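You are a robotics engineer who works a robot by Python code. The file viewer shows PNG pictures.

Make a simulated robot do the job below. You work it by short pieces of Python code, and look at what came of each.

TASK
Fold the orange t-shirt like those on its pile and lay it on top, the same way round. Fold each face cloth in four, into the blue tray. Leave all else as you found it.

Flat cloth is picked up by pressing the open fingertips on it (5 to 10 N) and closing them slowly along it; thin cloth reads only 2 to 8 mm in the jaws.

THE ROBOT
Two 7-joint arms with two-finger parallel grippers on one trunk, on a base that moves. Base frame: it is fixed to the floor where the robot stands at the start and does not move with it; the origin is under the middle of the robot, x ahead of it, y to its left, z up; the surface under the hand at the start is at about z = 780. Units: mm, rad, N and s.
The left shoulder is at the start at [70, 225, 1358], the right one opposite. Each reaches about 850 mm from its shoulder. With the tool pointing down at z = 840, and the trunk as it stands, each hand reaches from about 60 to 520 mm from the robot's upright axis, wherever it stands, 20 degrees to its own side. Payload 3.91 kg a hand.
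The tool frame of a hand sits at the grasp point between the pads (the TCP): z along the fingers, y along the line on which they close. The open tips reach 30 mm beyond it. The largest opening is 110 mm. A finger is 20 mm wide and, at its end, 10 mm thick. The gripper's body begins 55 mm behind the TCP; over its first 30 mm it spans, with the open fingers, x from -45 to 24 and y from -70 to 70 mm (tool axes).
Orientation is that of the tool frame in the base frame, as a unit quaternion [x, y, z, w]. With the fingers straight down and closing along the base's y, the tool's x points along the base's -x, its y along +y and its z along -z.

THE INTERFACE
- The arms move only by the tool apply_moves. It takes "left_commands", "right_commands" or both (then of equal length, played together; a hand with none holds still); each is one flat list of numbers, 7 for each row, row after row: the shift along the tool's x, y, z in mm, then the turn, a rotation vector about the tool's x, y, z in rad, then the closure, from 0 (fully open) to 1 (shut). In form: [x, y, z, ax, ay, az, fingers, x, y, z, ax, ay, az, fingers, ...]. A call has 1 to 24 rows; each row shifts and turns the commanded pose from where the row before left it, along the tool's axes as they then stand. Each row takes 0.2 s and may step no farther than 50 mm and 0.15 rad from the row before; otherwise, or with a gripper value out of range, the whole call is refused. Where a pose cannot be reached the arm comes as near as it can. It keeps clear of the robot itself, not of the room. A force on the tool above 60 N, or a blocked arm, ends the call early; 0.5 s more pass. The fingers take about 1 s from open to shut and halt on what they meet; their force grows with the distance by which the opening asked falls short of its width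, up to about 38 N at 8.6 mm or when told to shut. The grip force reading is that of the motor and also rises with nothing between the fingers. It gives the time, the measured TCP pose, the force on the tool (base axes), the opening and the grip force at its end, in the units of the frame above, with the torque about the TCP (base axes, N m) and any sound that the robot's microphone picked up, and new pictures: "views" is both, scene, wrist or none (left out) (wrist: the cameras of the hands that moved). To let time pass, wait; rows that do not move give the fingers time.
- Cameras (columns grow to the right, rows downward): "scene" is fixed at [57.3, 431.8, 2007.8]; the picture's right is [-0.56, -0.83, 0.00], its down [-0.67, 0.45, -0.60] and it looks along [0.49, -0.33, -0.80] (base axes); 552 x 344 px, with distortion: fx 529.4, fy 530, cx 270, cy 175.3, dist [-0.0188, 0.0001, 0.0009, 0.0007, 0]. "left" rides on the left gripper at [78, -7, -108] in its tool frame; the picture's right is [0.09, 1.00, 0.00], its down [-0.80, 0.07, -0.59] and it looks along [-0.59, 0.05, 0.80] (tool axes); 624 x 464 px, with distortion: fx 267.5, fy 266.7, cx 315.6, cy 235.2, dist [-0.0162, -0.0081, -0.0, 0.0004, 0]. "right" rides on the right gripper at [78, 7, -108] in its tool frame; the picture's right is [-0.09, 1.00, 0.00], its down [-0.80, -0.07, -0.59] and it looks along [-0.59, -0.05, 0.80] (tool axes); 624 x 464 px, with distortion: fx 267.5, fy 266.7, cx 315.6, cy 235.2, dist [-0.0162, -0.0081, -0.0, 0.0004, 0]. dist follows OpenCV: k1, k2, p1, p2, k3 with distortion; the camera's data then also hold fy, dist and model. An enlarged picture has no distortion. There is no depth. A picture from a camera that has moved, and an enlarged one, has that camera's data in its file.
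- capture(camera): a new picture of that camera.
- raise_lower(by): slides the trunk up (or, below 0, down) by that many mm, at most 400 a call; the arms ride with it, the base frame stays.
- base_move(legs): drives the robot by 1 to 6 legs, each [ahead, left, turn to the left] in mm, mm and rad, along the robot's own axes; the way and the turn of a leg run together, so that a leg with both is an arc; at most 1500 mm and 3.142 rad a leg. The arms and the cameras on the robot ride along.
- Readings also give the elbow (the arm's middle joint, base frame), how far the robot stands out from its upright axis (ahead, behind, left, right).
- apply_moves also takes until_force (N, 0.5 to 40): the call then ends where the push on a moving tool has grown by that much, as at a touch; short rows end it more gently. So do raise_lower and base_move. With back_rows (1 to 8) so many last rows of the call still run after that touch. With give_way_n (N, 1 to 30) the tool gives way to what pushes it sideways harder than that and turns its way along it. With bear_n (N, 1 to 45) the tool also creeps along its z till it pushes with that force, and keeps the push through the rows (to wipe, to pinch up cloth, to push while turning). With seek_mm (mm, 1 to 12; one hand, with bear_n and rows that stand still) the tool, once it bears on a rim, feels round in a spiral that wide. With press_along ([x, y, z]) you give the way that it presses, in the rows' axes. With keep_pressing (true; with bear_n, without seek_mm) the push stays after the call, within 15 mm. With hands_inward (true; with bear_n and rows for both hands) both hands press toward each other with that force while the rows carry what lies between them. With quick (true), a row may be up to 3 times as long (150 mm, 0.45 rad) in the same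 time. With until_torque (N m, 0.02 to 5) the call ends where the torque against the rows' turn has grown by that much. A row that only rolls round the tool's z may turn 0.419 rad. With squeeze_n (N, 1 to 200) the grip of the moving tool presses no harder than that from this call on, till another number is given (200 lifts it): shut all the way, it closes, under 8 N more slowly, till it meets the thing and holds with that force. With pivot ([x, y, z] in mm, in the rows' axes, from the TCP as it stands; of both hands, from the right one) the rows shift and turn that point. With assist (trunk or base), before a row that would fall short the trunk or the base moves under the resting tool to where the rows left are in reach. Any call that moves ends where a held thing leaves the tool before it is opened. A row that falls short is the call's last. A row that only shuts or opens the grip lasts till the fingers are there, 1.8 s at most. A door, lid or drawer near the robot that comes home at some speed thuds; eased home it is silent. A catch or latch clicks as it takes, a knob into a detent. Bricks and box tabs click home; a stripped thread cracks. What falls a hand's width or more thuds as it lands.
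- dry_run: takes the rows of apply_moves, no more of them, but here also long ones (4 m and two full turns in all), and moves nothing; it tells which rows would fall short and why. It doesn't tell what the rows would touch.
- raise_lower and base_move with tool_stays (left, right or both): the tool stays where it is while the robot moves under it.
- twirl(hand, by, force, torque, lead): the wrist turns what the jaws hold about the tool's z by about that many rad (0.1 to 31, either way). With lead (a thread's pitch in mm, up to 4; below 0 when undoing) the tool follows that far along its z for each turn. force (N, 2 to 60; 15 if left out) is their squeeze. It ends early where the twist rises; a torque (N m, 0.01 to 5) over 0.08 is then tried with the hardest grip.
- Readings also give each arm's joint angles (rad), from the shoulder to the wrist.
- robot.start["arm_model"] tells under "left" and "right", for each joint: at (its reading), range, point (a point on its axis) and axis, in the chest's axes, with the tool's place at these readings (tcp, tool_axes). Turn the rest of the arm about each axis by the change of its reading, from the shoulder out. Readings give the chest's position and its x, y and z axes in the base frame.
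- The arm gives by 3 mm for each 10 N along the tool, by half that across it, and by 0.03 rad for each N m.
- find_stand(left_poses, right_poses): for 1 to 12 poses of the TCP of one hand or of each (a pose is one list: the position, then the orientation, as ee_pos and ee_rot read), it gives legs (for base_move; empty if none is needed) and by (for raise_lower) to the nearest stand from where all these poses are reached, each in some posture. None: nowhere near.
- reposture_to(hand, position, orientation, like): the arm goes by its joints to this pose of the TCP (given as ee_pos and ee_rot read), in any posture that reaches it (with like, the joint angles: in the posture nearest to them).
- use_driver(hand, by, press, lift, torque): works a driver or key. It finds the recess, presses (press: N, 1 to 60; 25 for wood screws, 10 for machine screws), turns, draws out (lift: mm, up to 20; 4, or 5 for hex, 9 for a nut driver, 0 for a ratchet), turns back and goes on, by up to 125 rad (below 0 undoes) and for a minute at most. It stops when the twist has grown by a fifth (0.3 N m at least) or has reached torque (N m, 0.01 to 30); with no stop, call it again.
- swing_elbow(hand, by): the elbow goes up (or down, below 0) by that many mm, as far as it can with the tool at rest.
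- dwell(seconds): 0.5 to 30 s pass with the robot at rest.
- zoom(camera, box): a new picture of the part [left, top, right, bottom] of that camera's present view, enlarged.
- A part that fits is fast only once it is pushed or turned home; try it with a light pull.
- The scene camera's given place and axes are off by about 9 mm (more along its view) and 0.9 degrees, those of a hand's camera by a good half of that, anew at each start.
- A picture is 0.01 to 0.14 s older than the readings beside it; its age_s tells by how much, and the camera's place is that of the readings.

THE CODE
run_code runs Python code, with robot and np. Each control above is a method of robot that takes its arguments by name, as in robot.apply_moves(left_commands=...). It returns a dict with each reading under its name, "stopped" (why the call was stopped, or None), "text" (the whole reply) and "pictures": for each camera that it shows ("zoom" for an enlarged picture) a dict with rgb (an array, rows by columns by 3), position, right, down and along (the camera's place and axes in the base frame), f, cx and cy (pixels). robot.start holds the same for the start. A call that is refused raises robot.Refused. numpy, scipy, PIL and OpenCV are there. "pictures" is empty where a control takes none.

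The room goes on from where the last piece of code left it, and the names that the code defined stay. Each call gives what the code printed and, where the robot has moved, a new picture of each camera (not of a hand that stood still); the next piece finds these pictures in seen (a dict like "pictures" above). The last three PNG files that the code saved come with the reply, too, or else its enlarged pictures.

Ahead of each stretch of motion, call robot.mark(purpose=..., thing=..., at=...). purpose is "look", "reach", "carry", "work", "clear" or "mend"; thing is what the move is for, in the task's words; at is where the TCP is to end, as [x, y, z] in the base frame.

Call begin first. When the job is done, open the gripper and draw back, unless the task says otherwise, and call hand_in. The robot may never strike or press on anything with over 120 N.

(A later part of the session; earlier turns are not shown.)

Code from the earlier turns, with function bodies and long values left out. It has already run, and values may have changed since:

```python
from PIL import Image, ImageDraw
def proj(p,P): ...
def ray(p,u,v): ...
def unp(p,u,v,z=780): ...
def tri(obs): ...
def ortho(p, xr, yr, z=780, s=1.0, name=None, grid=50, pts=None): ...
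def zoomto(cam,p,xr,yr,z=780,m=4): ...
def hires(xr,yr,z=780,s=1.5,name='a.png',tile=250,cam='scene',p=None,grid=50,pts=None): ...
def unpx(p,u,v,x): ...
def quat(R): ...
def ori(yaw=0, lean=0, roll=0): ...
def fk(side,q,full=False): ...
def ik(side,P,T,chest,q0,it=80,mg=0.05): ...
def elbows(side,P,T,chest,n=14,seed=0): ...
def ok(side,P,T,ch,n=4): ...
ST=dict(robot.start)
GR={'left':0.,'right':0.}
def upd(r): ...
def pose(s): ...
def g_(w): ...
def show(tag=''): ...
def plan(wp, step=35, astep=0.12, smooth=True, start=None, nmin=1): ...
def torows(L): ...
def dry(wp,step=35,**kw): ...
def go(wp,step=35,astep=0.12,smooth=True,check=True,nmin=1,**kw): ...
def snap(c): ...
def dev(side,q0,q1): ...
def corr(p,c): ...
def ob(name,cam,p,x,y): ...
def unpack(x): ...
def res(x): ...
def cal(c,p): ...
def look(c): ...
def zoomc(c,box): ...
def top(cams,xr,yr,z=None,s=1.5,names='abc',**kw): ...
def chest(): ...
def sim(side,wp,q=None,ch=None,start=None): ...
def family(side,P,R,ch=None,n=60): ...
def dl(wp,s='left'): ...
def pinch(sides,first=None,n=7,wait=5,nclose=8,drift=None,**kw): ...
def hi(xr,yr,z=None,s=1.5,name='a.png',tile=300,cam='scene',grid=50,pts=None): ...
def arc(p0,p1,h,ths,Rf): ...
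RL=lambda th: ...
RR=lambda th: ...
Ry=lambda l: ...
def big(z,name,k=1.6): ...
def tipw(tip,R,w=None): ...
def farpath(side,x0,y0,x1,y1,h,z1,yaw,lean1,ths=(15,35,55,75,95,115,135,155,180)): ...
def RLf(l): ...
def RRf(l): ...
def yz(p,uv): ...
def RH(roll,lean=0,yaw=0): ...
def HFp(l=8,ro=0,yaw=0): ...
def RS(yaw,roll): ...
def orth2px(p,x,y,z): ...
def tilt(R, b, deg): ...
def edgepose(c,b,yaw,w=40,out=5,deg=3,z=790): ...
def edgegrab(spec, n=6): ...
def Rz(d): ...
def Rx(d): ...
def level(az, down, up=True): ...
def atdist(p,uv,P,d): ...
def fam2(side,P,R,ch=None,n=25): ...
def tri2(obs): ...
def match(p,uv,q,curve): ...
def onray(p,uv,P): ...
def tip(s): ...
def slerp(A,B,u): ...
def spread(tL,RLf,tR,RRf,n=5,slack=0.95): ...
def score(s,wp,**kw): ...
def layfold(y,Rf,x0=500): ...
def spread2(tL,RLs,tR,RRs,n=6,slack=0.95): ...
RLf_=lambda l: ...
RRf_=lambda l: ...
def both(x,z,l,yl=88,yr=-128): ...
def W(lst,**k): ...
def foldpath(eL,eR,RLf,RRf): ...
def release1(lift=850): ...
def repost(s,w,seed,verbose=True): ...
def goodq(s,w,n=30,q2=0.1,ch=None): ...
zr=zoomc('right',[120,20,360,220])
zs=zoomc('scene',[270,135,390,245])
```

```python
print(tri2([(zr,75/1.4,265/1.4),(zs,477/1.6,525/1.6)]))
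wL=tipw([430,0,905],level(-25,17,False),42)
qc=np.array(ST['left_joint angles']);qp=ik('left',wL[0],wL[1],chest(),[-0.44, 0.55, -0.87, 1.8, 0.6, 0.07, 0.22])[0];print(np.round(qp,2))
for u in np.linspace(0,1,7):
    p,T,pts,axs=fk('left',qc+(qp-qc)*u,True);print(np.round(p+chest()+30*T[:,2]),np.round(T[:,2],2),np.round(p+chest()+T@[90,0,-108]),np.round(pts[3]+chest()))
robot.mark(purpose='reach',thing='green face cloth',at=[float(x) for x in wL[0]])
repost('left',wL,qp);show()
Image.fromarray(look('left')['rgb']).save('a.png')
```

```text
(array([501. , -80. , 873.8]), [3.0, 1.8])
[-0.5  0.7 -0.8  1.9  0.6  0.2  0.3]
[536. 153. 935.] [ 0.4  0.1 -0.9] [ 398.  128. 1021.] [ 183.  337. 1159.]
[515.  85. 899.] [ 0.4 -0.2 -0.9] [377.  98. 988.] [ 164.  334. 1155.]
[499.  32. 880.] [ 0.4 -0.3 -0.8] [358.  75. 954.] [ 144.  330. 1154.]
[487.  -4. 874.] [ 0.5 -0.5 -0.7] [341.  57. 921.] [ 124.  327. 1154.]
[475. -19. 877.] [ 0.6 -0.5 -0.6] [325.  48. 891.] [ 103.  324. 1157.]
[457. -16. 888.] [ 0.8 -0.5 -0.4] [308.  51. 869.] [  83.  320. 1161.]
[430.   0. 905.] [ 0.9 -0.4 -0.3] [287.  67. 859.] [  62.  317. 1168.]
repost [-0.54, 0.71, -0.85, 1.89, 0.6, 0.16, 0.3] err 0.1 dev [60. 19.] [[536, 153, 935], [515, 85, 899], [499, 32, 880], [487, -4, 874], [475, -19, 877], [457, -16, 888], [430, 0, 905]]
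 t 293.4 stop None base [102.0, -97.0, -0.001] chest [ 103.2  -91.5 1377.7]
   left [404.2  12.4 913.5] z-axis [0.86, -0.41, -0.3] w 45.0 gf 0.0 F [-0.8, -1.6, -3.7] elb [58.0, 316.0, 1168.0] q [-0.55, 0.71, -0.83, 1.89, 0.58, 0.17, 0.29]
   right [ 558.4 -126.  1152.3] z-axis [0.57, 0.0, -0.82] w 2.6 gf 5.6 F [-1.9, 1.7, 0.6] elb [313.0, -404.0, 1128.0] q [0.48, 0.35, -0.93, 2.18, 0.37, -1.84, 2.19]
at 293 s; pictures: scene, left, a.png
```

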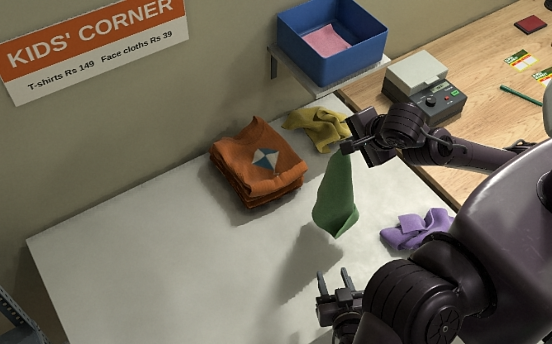

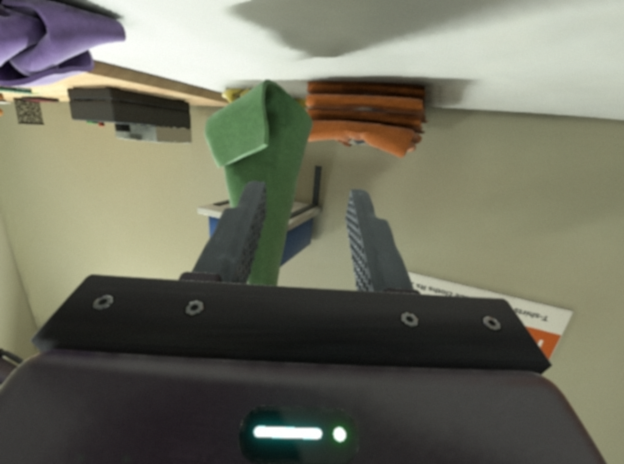

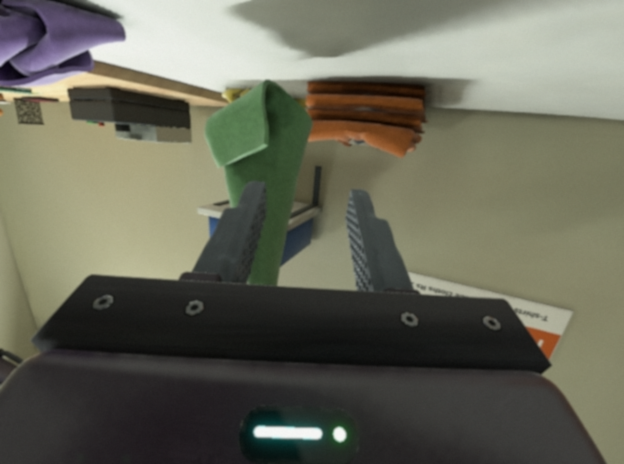

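```python
zl=zoomc('left',[170,60,350,200]);Image.fromarray(zl['rgb'][::-1,::-1]).resize((936,int(zl['rgb'].shape[0]*1.5))).save('c.png')
zr=zoomc('right',[120,20,360,220]);big(zr,'a.png',1.4)
zs=zoomc('scene',[270,135,390,245]);big(zs,'b.png',1.6)
p=look('left')
for uv in ((268,82),(268,146),(222,166),(207,130),(310,120)):
    print(uv,[np.round(unp(p,*uv,z)).tolist() for z in ()], np.round(onray(p,*uv,550)) if False else '', np.round(np.array(p['position'])+ray(p,*uv)/np.linalg.norm(ray(p,*uv))*300))
```

```text
(268, 82) []  [ 539. -100.  821.]
(268, 146) []  [ 544. -100.  880.]
(222, 166) []  [ 514. -136.  903.]
(207, 130) []  [ 507. -147.  869.]
(310, 120) []  [564. -63. 851.]
at 293 s; pictures: c.png, a.png, b.png
```

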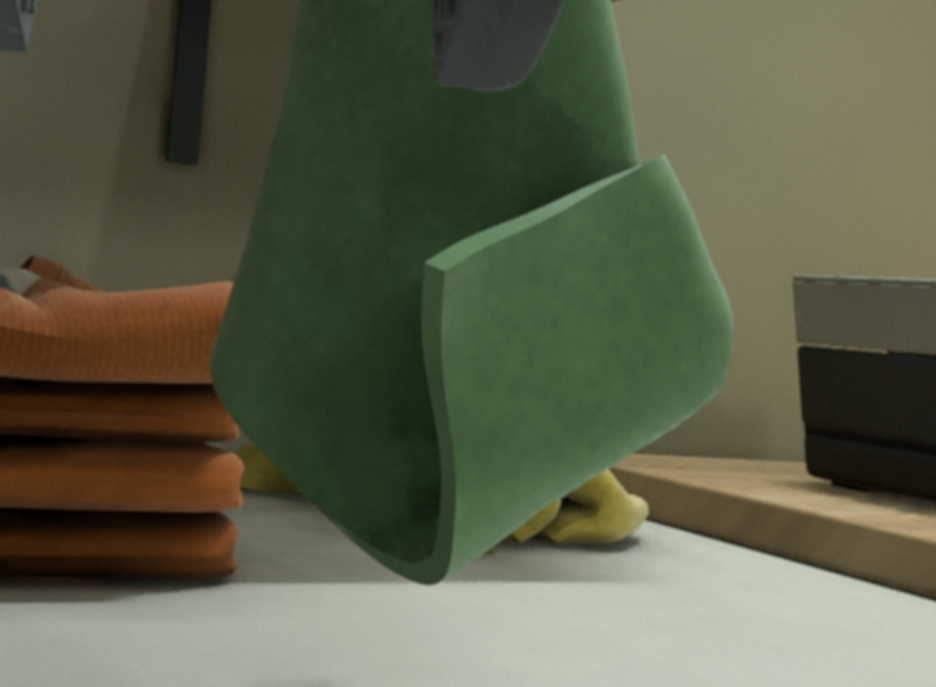

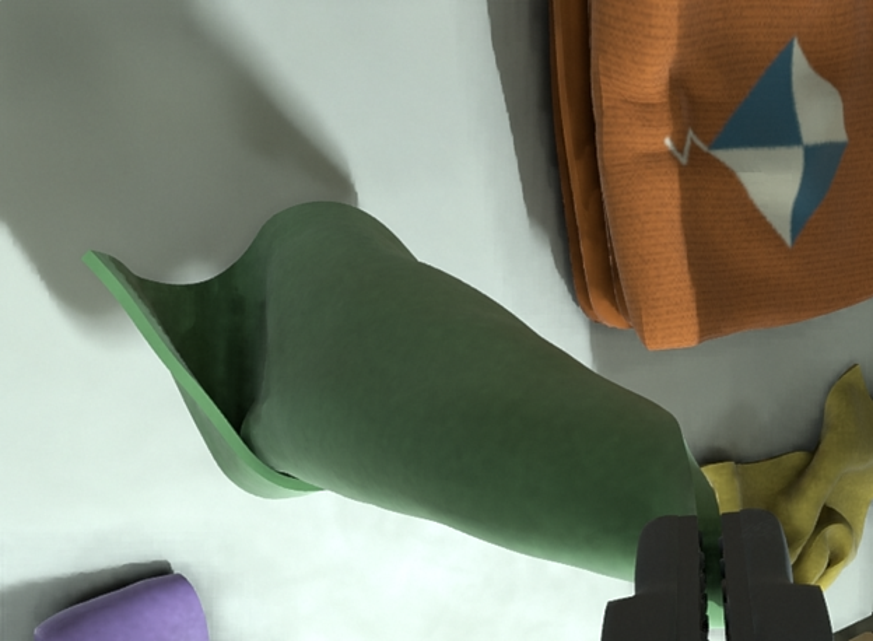

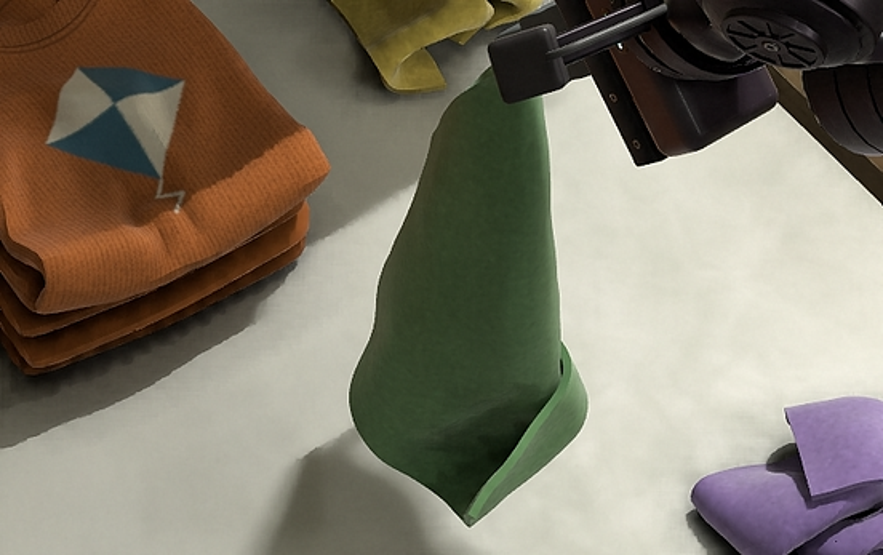

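```python
T3=[tipw([582,-125,1132],Ry(46)@ori(-60)),tipw([588,-125,1136],Ry(51)@ori(-15)),tipw([588,-125,1136],Ry(51)@ori(35)),tipw([585,-125,1134],Ry(42)@ori(90))]
print(score('right',T3));o=sim('right',T3);print([np.round(a[1][5:],2).tolist() for a in o[::3]])
robot.mark(purpose='work',thing='green face cloth',at=[float(x) for x in T3[-1][0]])
r=go({'right':T3},step=30,astep=0.14);show()
```

```text
err 0 marg 0.17(j6) q2min 0.15 elbY -455..-350 end [0.29, 0.15, -0.59, 2.17, -0.72, -1.77, -0.28]
[[-1.83, 2.19], [-1.75, 2.08], [-1.68, 1.93], [-1.66, 1.71], [-1.63, 1.48], [-1.64, 1.19], [-1.64, 0.9], [-1.65, 0.52], [-1.7, 0.11], [-1.77, -0.28]]
Traceback (most recent call last):
  File "code136", line 4, in <module>
    r=go({'right':T3},step=30,astep=0.14);show()
  File "code9", line 49, in go
    if 'every row is in reach' not in t: raise RuntimeError('dry run: '+t)
                                         ^^^^^^^^^^^^^^^^^^^^^^^^^^^^^^^^^
RuntimeError: dry run: right hand would fall short: row 20, 21, 22, 23 (row 20: the arm would meet the robot's body; short by 0.0 mm and 0.122 rad; another posture of the arm reaches the last pose; with assist the robot looks for a place from which the rows are in reach)
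at 293 s; pictures: scene
```

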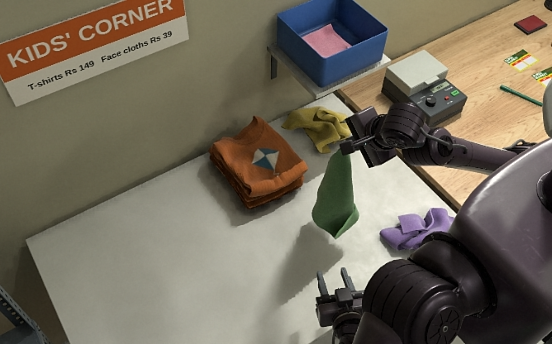

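```python
for l in (52,56,60):
    T3=[tipw([585,-125,1132],Ry(l-5)@ori(-60)),tipw([592,-125,1136],Ry(l)@ori(-15)),tipw([594,-125,1136],Ry(l)@ori(35)),tipw([594,-125,1134],Ry(l)@ori(90))]
    t=dry({'right':T3},step=30,astep=.14);print(l,score('right',T3),t[:150])
    if 'every row' in t: break
r=go({'right':T3},step=30,astep=0.14);show()
```

```text
52 err 0 marg 0.17(j6) q2min 0.34 elbY -459..-403 end [0.5, 0.41, -0.83, 2.19, -0.79, -1.64, 0.12] every row is in reach
 t 298.4 stop None base [102.0, -97.0, -0.001] chest [ 103.3  -91.6 1377.7]
   left [404.3  12.3 913.6] z-axis [0.86, -0.41, -0.3] w 45.0 gf 0.0 F [-1.0, -1.6, -3.6] elb [58.0, 316.0, 1168.0] q [-0.55, 0.71, -0.83, 1.89, 0.58, 0.17, 0.29]
   right [ 570.4 -124.1 1151.9] z-axis [0.79, -0.01, -0.62] w 2.6 gf 6.6 F [-0.8, 0.7, 3.9] elb [316.0, -425.0, 1138.0] q [0.5, 0.42, -0.84, 2.2, -0.75, -1.65, 0.09]
at 298 s; pictures: scene, right
```

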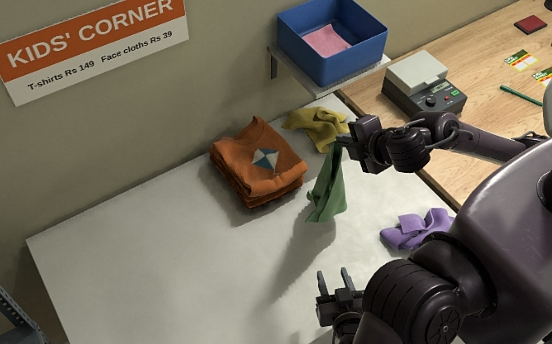

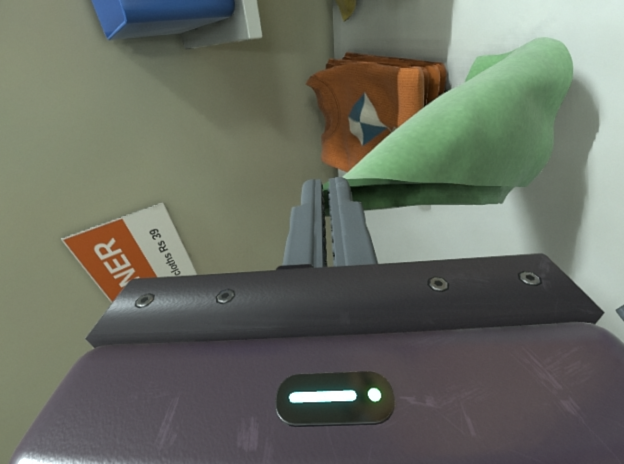

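```python
def three(bl=[170,40,390,260],br=[400,20,600,240],bs=[270,135,390,245]):
    global zl,zr,zs
    zl=zoomc('left',bl);Image.fromarray(zl['rgb'][::-1,::-1]).resize((936,int(zl['rgb'].shape[0]*1.5))).save('c.png')
    zr=zoomc('right',br);big(zr,'a.png',1.4)
    zs=zoomc('scene',bs);big(zs,'b.png',1.6)
def L_(u,v): return (zl,zl['rgb'].shape[1]-u/1.5,zl['rgb'].shape[0]-v/1.5)
def R_(u,v): return (zr,u/1.4,v/1.4)
def S_(u,v): return (zs,u/1.6,v/1.6)
three()
```

```text
at 302 s; pictures: c.png, a.png, b.png
```

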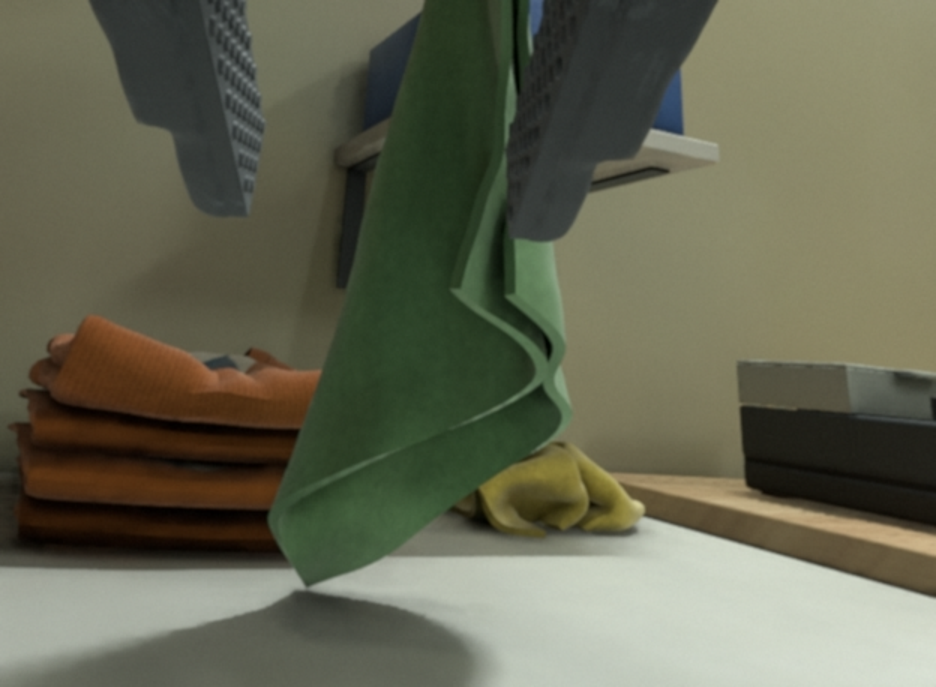

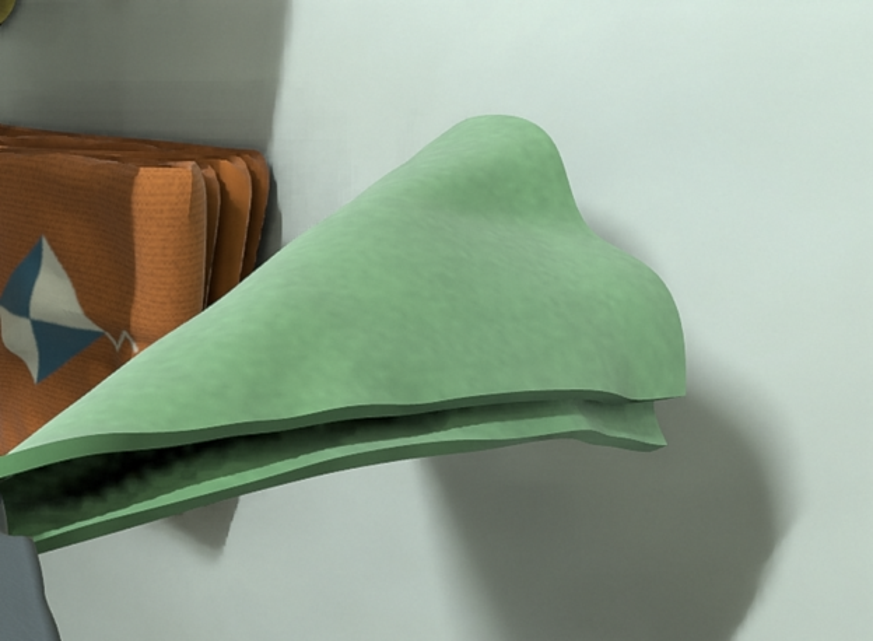

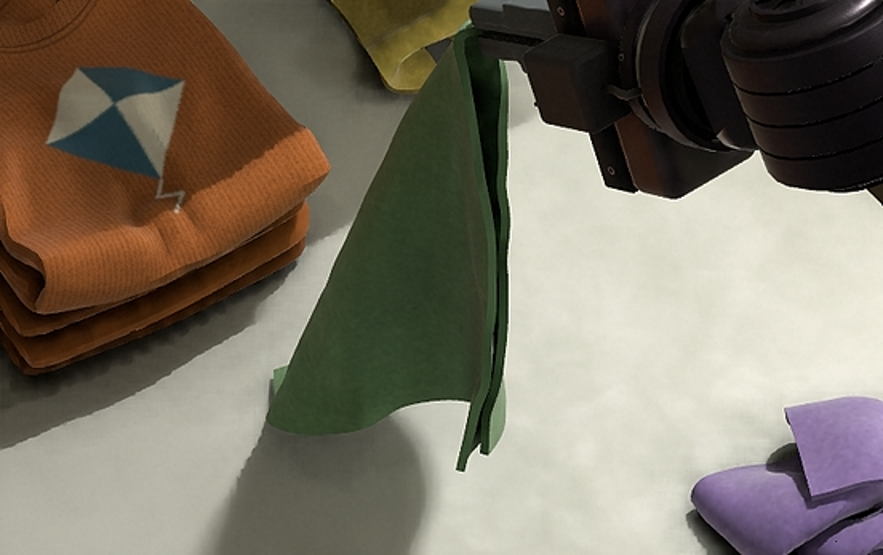

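```python
three()
print('A',tri2([L_(455,290),R_(665,446),S_(460,470)]))
print('A lr',tri2([L_(455,290),R_(665,446)]))
print('B',tri2([L_(510,296),R_(684,392),S_(485,454)]))
print('B lr',tri2([L_(510,296),R_(684,392)]))
print(tip('right'),tip('left'))
```

```text
A (array([521.3, -79.2, 895.2]), [20.5, 17.6, 5.6])
A lr (array([521.6, -76.5, 893.3]), [16.3, 21.8])
B (array([522.2, -97.2, 895.3]), [14.8, 14.2, 3.5])
B lr (array([523.1, -96.1, 894.7]), [12.1, 18.2])
[ 594.  -124.3 1133.4] [430.2   0.1 904.7]
at 304 s; pictures: c.png, a.png, b.png
```

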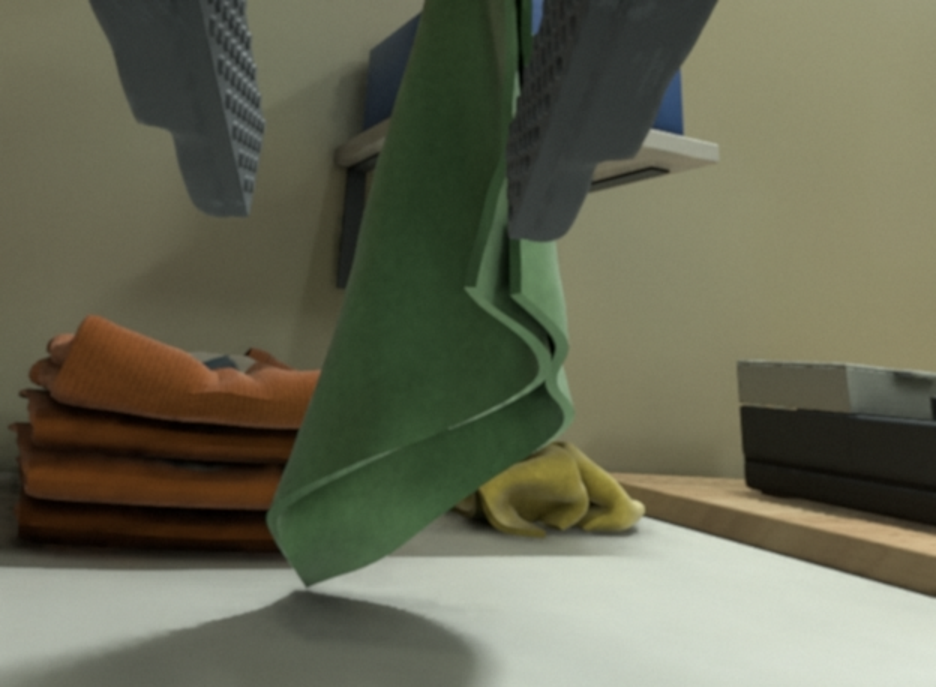

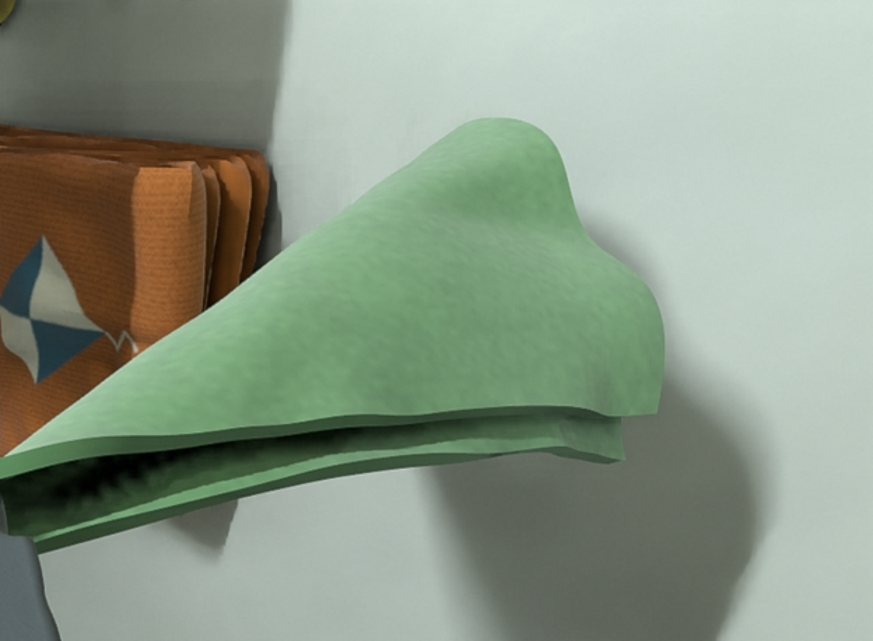

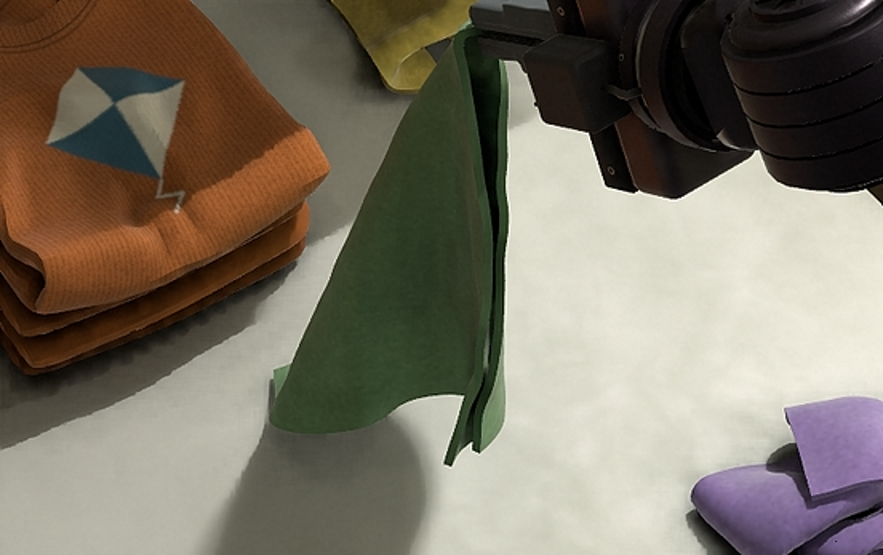

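```python
print('A',tri2([L_(468,289),R_(622,461),S_(448,464)]),tri2([L_(468,289),R_(622,461)]))
print('B',tri2([L_(514,293),R_(657,412),S_(478,451)]),tri2([L_(514,293),R_(657,412)]))
# lower edge of A, upper edge of A
cur=[S_(*q)[1:] for q in ((448,464),(460,420),(464,398),(440,394),(400,405),(370,425),(310,433),(275,425))]
for q in ((505,318),(535,345),(543,368),(520,398),(450,428),(330,478)): print('lowA',q,match(zl,L_(*q)[1:],zs,cur))
cur=[S_(*q)[1:] for q in ((448,464),(470,405),(484,360),(488,280),(482,180),(465,80))]
for q in ((480,240),(497,180),(506,100),(497,20)): print('upA',q,match(zl,L_(*q)[1:],zs,cur))
three()
```

```text
A (array([526. , -77.9, 897.4]), [4.3, 0.6, 2.7]) (array([526.2, -76.6, 896.5]), [1.8, 2.3])
B (array([523.8, -94.5, 897.6]), [5.4, 1.7, 2.7]) (array([524.3, -93.4, 896.9]), [3.1, 4.5])
lowA (505, 318) (array([ 542.2, -100.3,  890.6]), 0.2)
lowA (535, 345) (array([ 555.9, -119.2,  883. ]), 7.9)
lowA (543, 368) (array([ 558.8, -123.7,  875.3]), 10.7)
lowA (520, 398) (array([ 557. , -117. ,  864.9]), 0.0)
lowA (450, 428) (array([ 585.4, -104.8,  851.6]), 0.8)
lowA (330, 478) (array([606.3, -67.1, 830.4]), 1.1)
upA (480, 240) (array([521.3, -76.4, 912. ]), 0.30000000000000004)
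upA (497, 180) (array([524.8, -84.5, 933.6]), 0.2)
upA (506, 100) (array([523.3, -86.2, 962. ]), 0.1)
upA (497, 20) (array([513.4, -75.4, 986.1]), 0.1)
at 304 s; pictures: c.png, a.png, b.png
```

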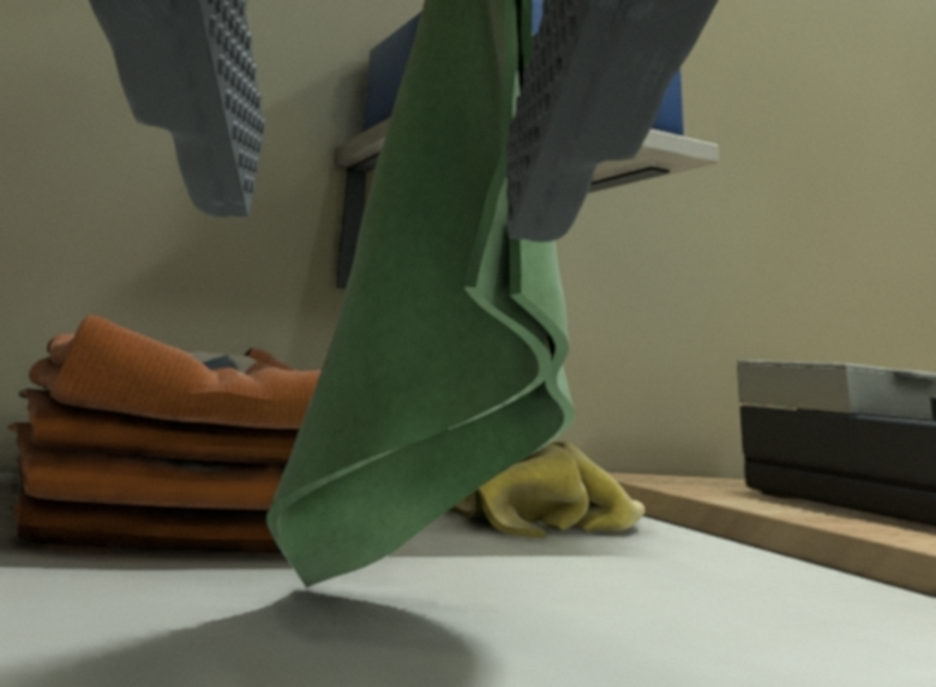

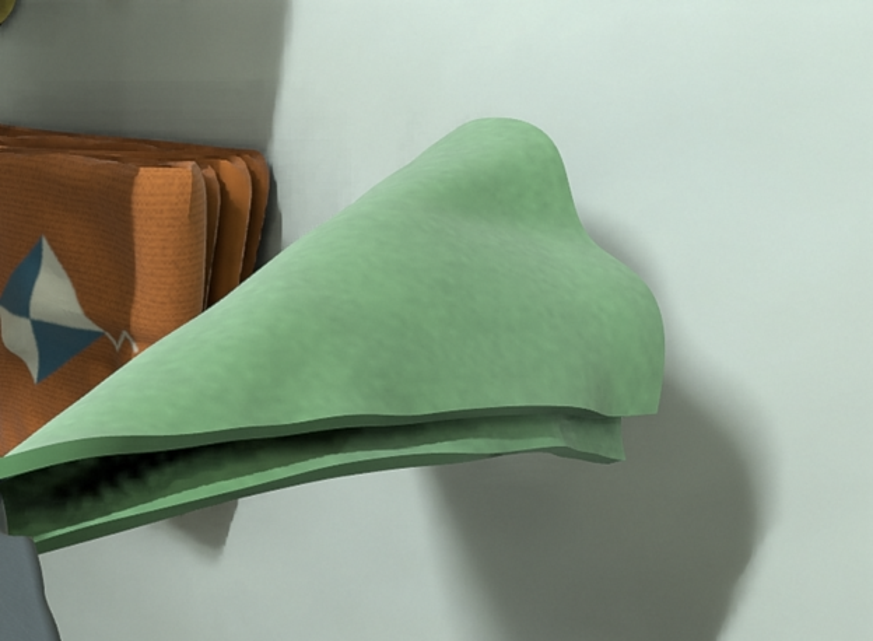

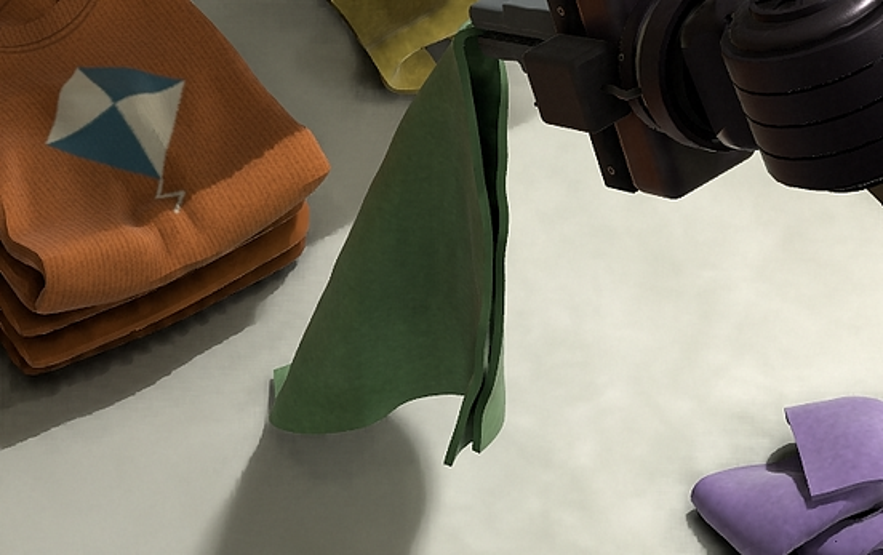

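```python
A=np.array([526.1,-77,897.]);az=-42;RL=level(az,15,False);fw=RL[:,2];lf=np.array([-np.sin(np.radians(az)),np.cos(np.radians(az)),0]);up=-RL[:,0]
def at(d,l=15.5,h=9.5,w=30): return tipw(A+fw*d+lf*l+up*h,RL,w)
wp={'left':[at(-50),at(-14)]}
print(score('left',wp['left']+[at(24)]))
robot.mark(purpose='reach',thing='green face cloth',at=[float(x) for x in at(22)[0]])
r=go(wp,step=25);show();three(bl=[220,110,400,250])
```

```text
err 0 marg 0.61(j1) q2min 0.58 elbY 282..331 end [-0.07, 0.58, -0.86, 1.63, 0.13, 0.12, 0.38]
 t 305.9 stop None base [102.0, -97.0, -0.001] chest [ 104.2  -91.7 1377.7]
   left [506.6 -39.2 917.5] z-axis [0.72, -0.64, -0.26] w 29.1 gf 0.0 F [-0.9, -0.7, -2.0] elb [143.0, 308.0, 1136.0] q [-0.17, 0.67, -0.83, 1.74, 0.17, 0.14, 0.38]
   right [ 570.7 -124.3 1152.3] z-axis [0.79, -0.0, -0.62] w 2.6 gf 5.9 F [-0.6, 0.1, 3.4] elb [316.0, -425.0, 1138.0] q [0.5, 0.42, -0.84, 2.2, -0.75, -1.65, 0.09]
at 306 s; pictures: scene, left, c.png, a.png, b.png
```

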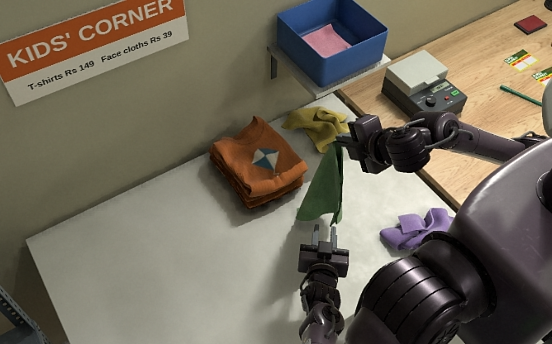

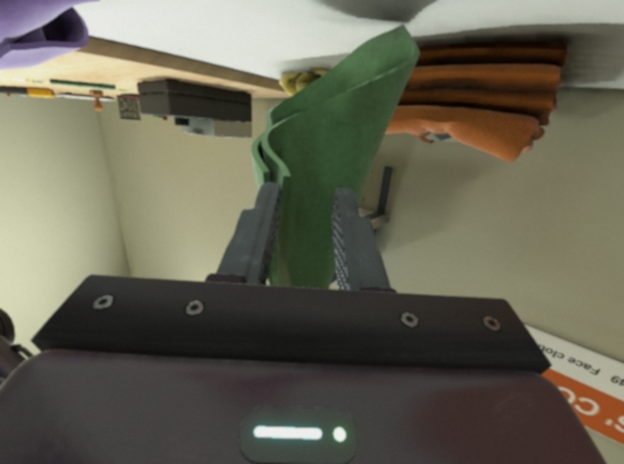

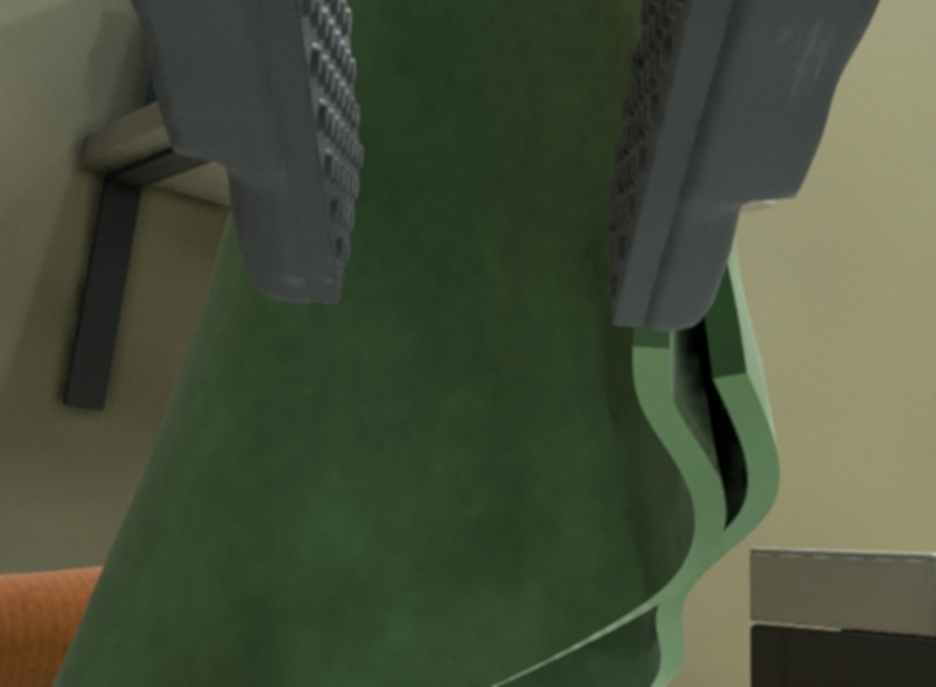

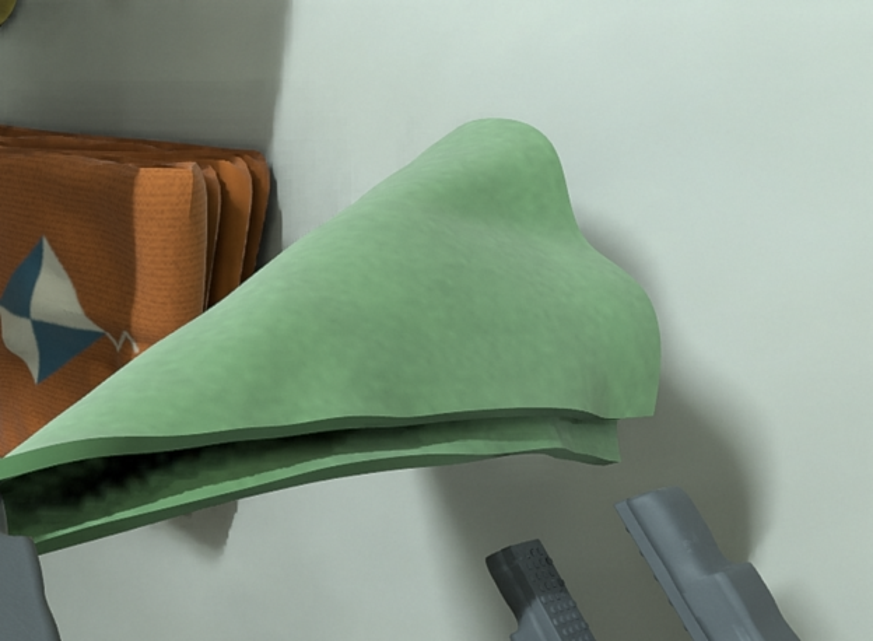

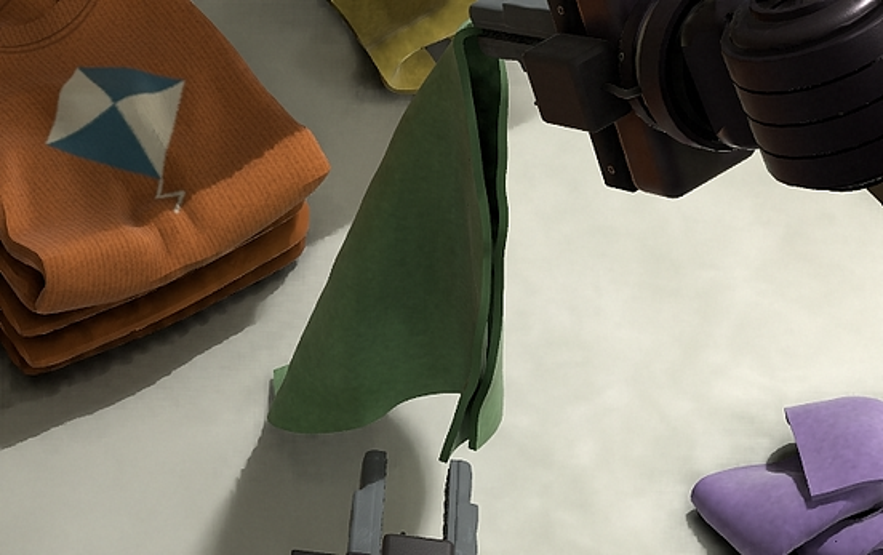

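```python
def intool(P,s='left'):
    p,R=pose(s);return np.round(R.T@(np.array(P)-p)-[0,0,30],1)
PA,e=tri2([L_(651,348),R_(616,458)]);print('A',PA,e,intool(PA))
PB,e=tri2([L_(731,375),R_(652,412)]);print('B',PB,e,intool(PB))
p,R=pose('left')
def ontoolz(obs,zt):
    q,u,v=obs;o=R.T@(np.array(q['position'])-p);d=R.T@ray(q,u,v);return np.round(o+d*((zt+30-o[2])/d[2])-[0,0,30],1)
zA,zB=intool(PA)[2],intool(PB)[2]
print('A faces',ontoolz(L_(633,348),zA),ontoolz(L_(670,348),zA),'B faces',ontoolz(L_(715,377),zB),ontoolz(L_(747,374),zB))
print('finger',ontoolz(L_(615,325),0),ontoolz(L_(703,318),0),'other',ontoolz(L_(340,302),0),ontoolz(L_(255,292),0))
print('finger by right cam',intool(tri2([L_(615,325),R_(630,497)])[0]))
```

```text
A [525.6 -81.2 900.6] [13.2, 7.2] [  5.6 -18.7  15.1]
B [523.6 -96.  899. ] [6.8, 4.2] [  5.  -31.1  23.5]
A faces [  6.6 -18.8  15.1] [  6.2 -23.3  15.1] B faces [  5.8 -30.2  23.5] [  5.  -34.4  23.5]
finger [ 11.1 -15.    0. ] [  9.4 -24.9   0. ] other [10.8 16.2  0. ] [10.3 26.1  0. ]
finger by right cam [  9.6 -14.    1.9]
at 306 s; pictures: none, as the robot has not moved
```

```python
g0=GR['left']
steps=[(0,-7,4),(0,-3,6),(0,0,6),(0,0,5),(0,0,0),(0,5,1),(0,5,1),(0,1,5),(0,1,5),(0,0,5)]
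rows=[]
for s_ in steps: rows+=list(s_)+[0,0,0,g0]
r=upd(robot.apply_moves(left_commands=[float(x) for x in rows]));show();three(bl=[220,110,400,250])
```

```text
t 308.7 stop None base [102.0, -97.0, -0.001] chest [ 104.4  -91.9 1377.7]
   left [535.3 -61.8 907.6] z-axis [0.72, -0.64, -0.26] w 29.1 gf 0.1 F [-0.4, -3.8, -2.1] elb [163.0, 283.0, 1118.0] q [-0.08, 0.58, -0.85, 1.64, 0.13, 0.12, 0.36]
   right [ 570.6 -124.4 1152.3] z-axis [0.79, -0.0, -0.62] w 2.6 gf 6.6 F [-0.3, 0.1, 3.4] elb [316.0, -425.0, 1138.0] q [0.5, 0.41, -0.84, 2.2, -0.75, -1.65, 0.09]
at 309 s; pictures: scene, left, c.png, a.png, b.png
```

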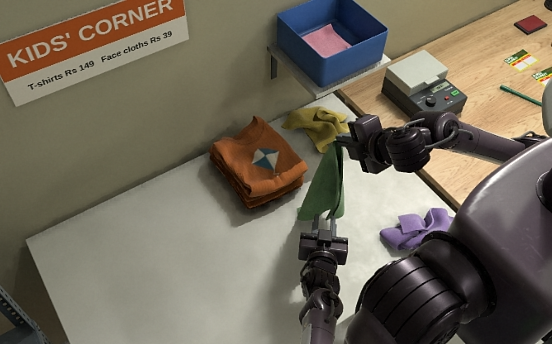

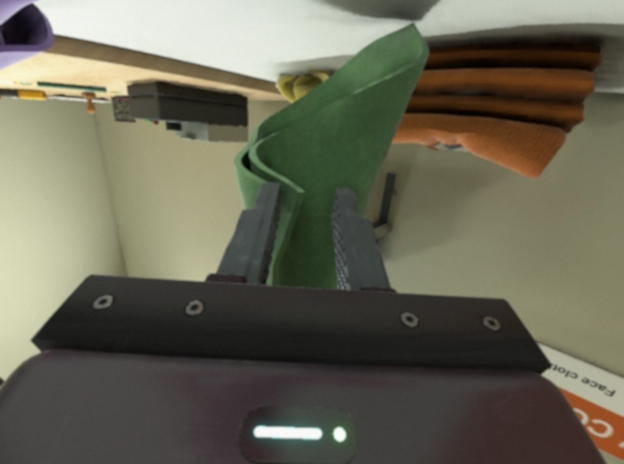

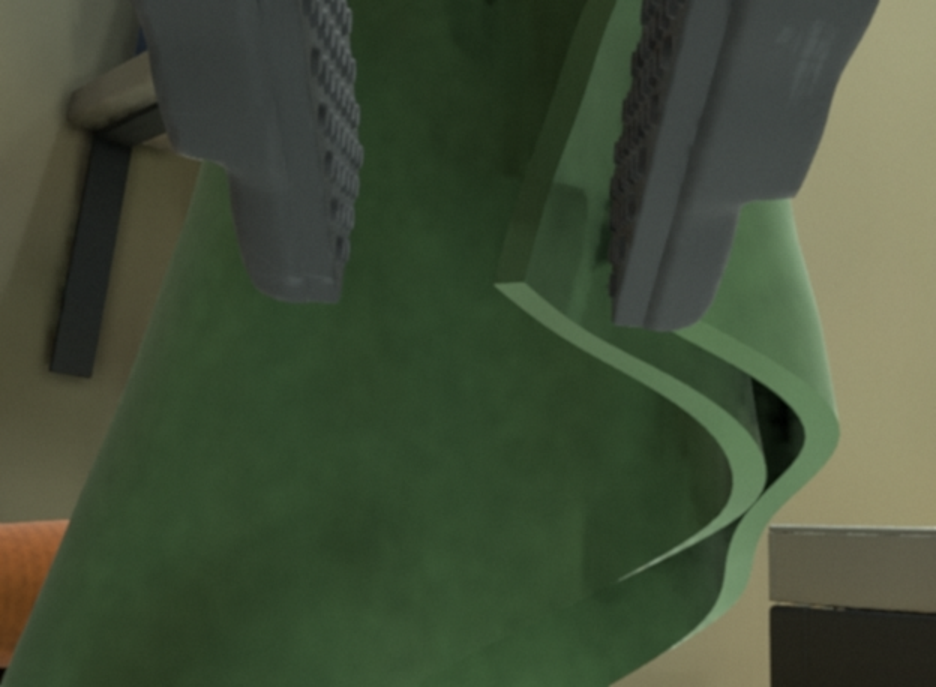

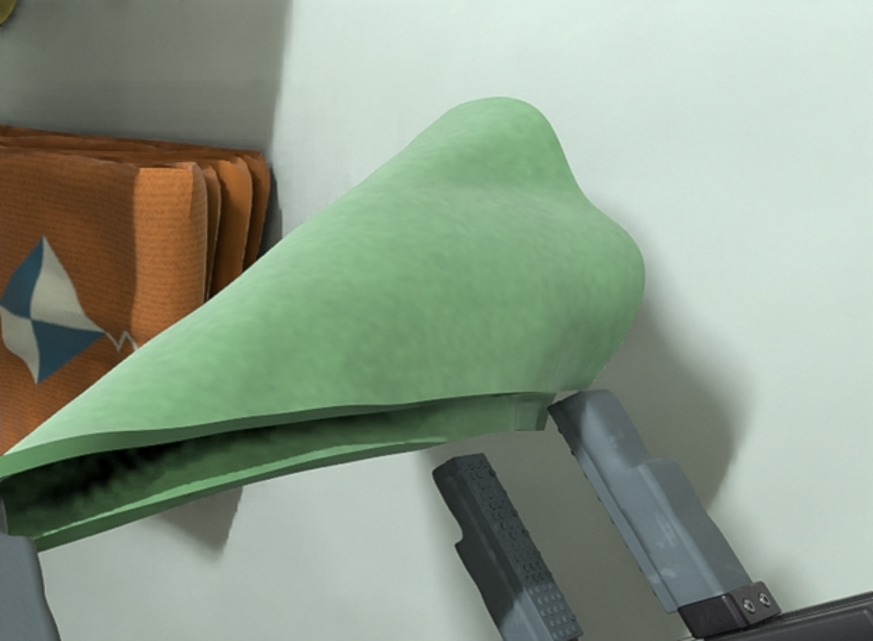

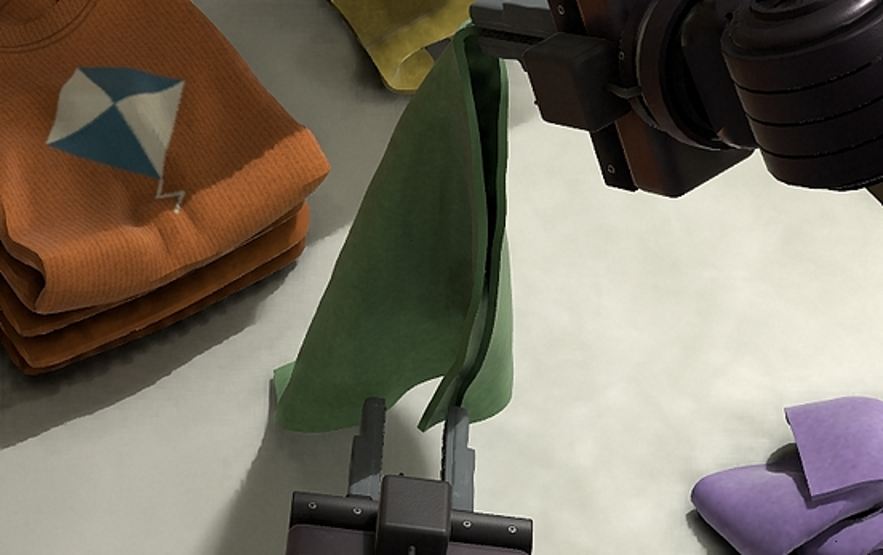

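```python
p,R=pose('left')
PA,e=tri2([L_(510,284),R_(543,428)]);print('A',PA,e,intool(PA))
PA,e=tri2([L_(510,284),S_(422,430)]);print('A',PA,e,intool(PA))
PF,e=tri2([L_(615,325),R_(565,400)]);print('finger',intool(PF),e)
PF,e=tri2([L_(340,302),R_(483,455)]);print('finger2',intool(PF),e)
zr=zoomc('right',[500,130,570,180]);big(zr,'a.png',1.4)
zs=zoomc('scene',[308,205,344,230]);big(zs,'b.png',1.6)
```

```text
A [551.6 -81.2 892.4] [4.1, 1.8] [ 8.2 -3.7 -1.8]
A [550.9 -82.1 892.8] [10.5, 2.3] [ 7.8 -4.8 -1.8]
finger [  9.  -14.5   3.6] [6.1, 3.0]
finger2 [10.7 16.5  0.1] [2.0, 0.9]
at 309 s; pictures: a.png, b.png
```

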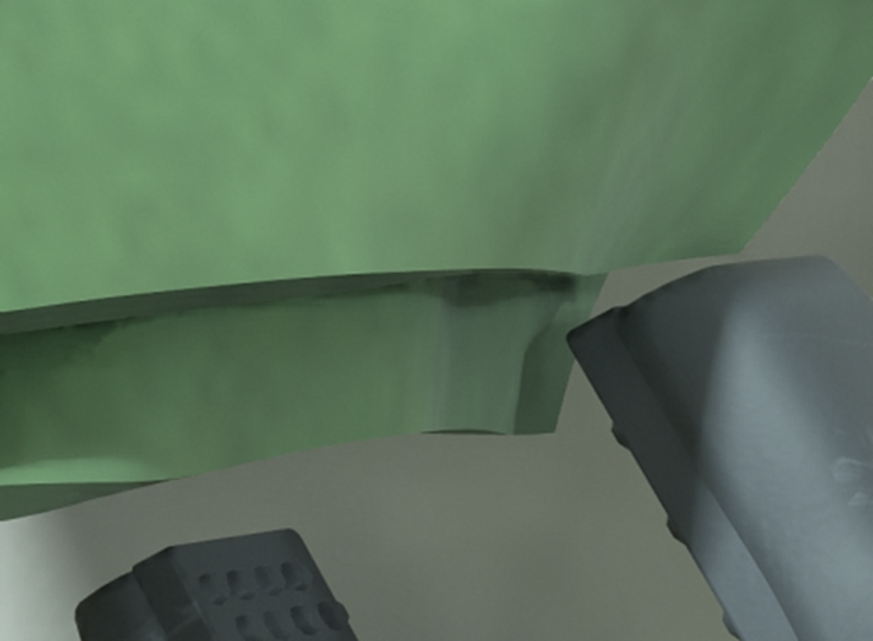

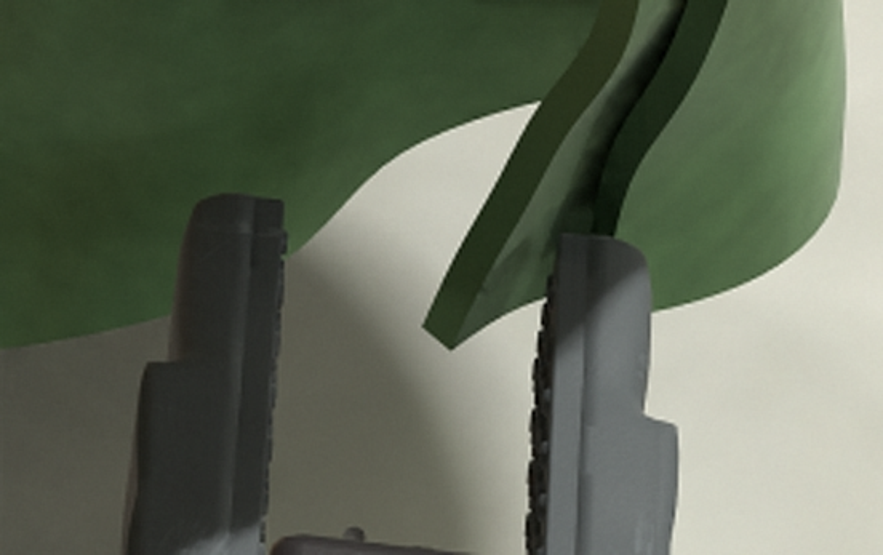

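```python
A=np.array([526,-79,898.]);az=-70;RL2=level(az,15,False)
t=tip('left');fw0=pose('left')[1][:,2]
RL=RL2;fw=RL[:,2];lf=np.array([-np.sin(np.radians(az)),np.cos(np.radians(az)),0]);up=-RL[:,0]
wp={'left':[tipw(t-fw0*22,level(-48,15,False),30),tipw(t-fw0*36+[0,8,0],level(-60,15,False),28),at(-16,l=2,h=12,w=26)]}
print(score('left',wp['left']+[at(14,l=2,h=12)]))
robot.mark(purpose='mend',thing='green face cloth',at=[float(x) for x in at(13,l=2,h=12)[0]])
r=go(wp,step=15,astep=.08);show()
```

```text
err 0 marg 0.85(j4) q2min 0.57 elbY 281..334 end [0.22, 0.7, -0.97, 1.51, -0.33, 0.4, 0.39]
 t 310.7 stop None base [102.0, -97.0, -0.001] chest [ 104.6  -91.3 1377.7]
   left [514.  -38.8 922.2] z-axis [0.33, -0.91, -0.26] w 26.0 gf 0.0 F [-1.2, -2.6, -2.6] elb [220.0, 334.0, 1160.0] q [0.17, 0.79, -0.93, 1.59, -0.32, 0.42, 0.4]
   right [ 570.3 -123.8 1152.5] z-axis [0.79, -0.0, -0.62] w 2.6 gf 5.9 F [-1.2, -0.5, 2.9] elb [316.0, -425.0, 1138.0] q [0.5, 0.42, -0.84, 2.2, -0.75, -1.65, 0.09]
at 311 s; pictures: scene, left
```

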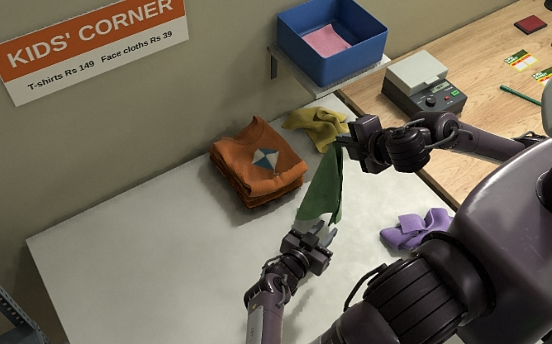

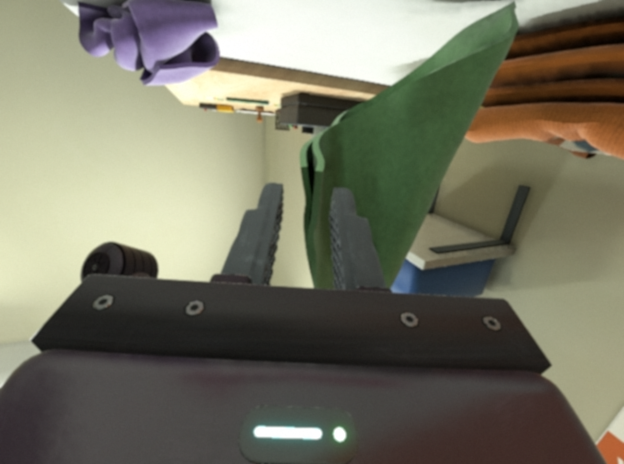

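```python
three(bl=[220,110,400,250],br=[480,110,600,200],bs=[295,195,355,235])
```

```text
at 313 s; pictures: c.png, a.png, b.png
```

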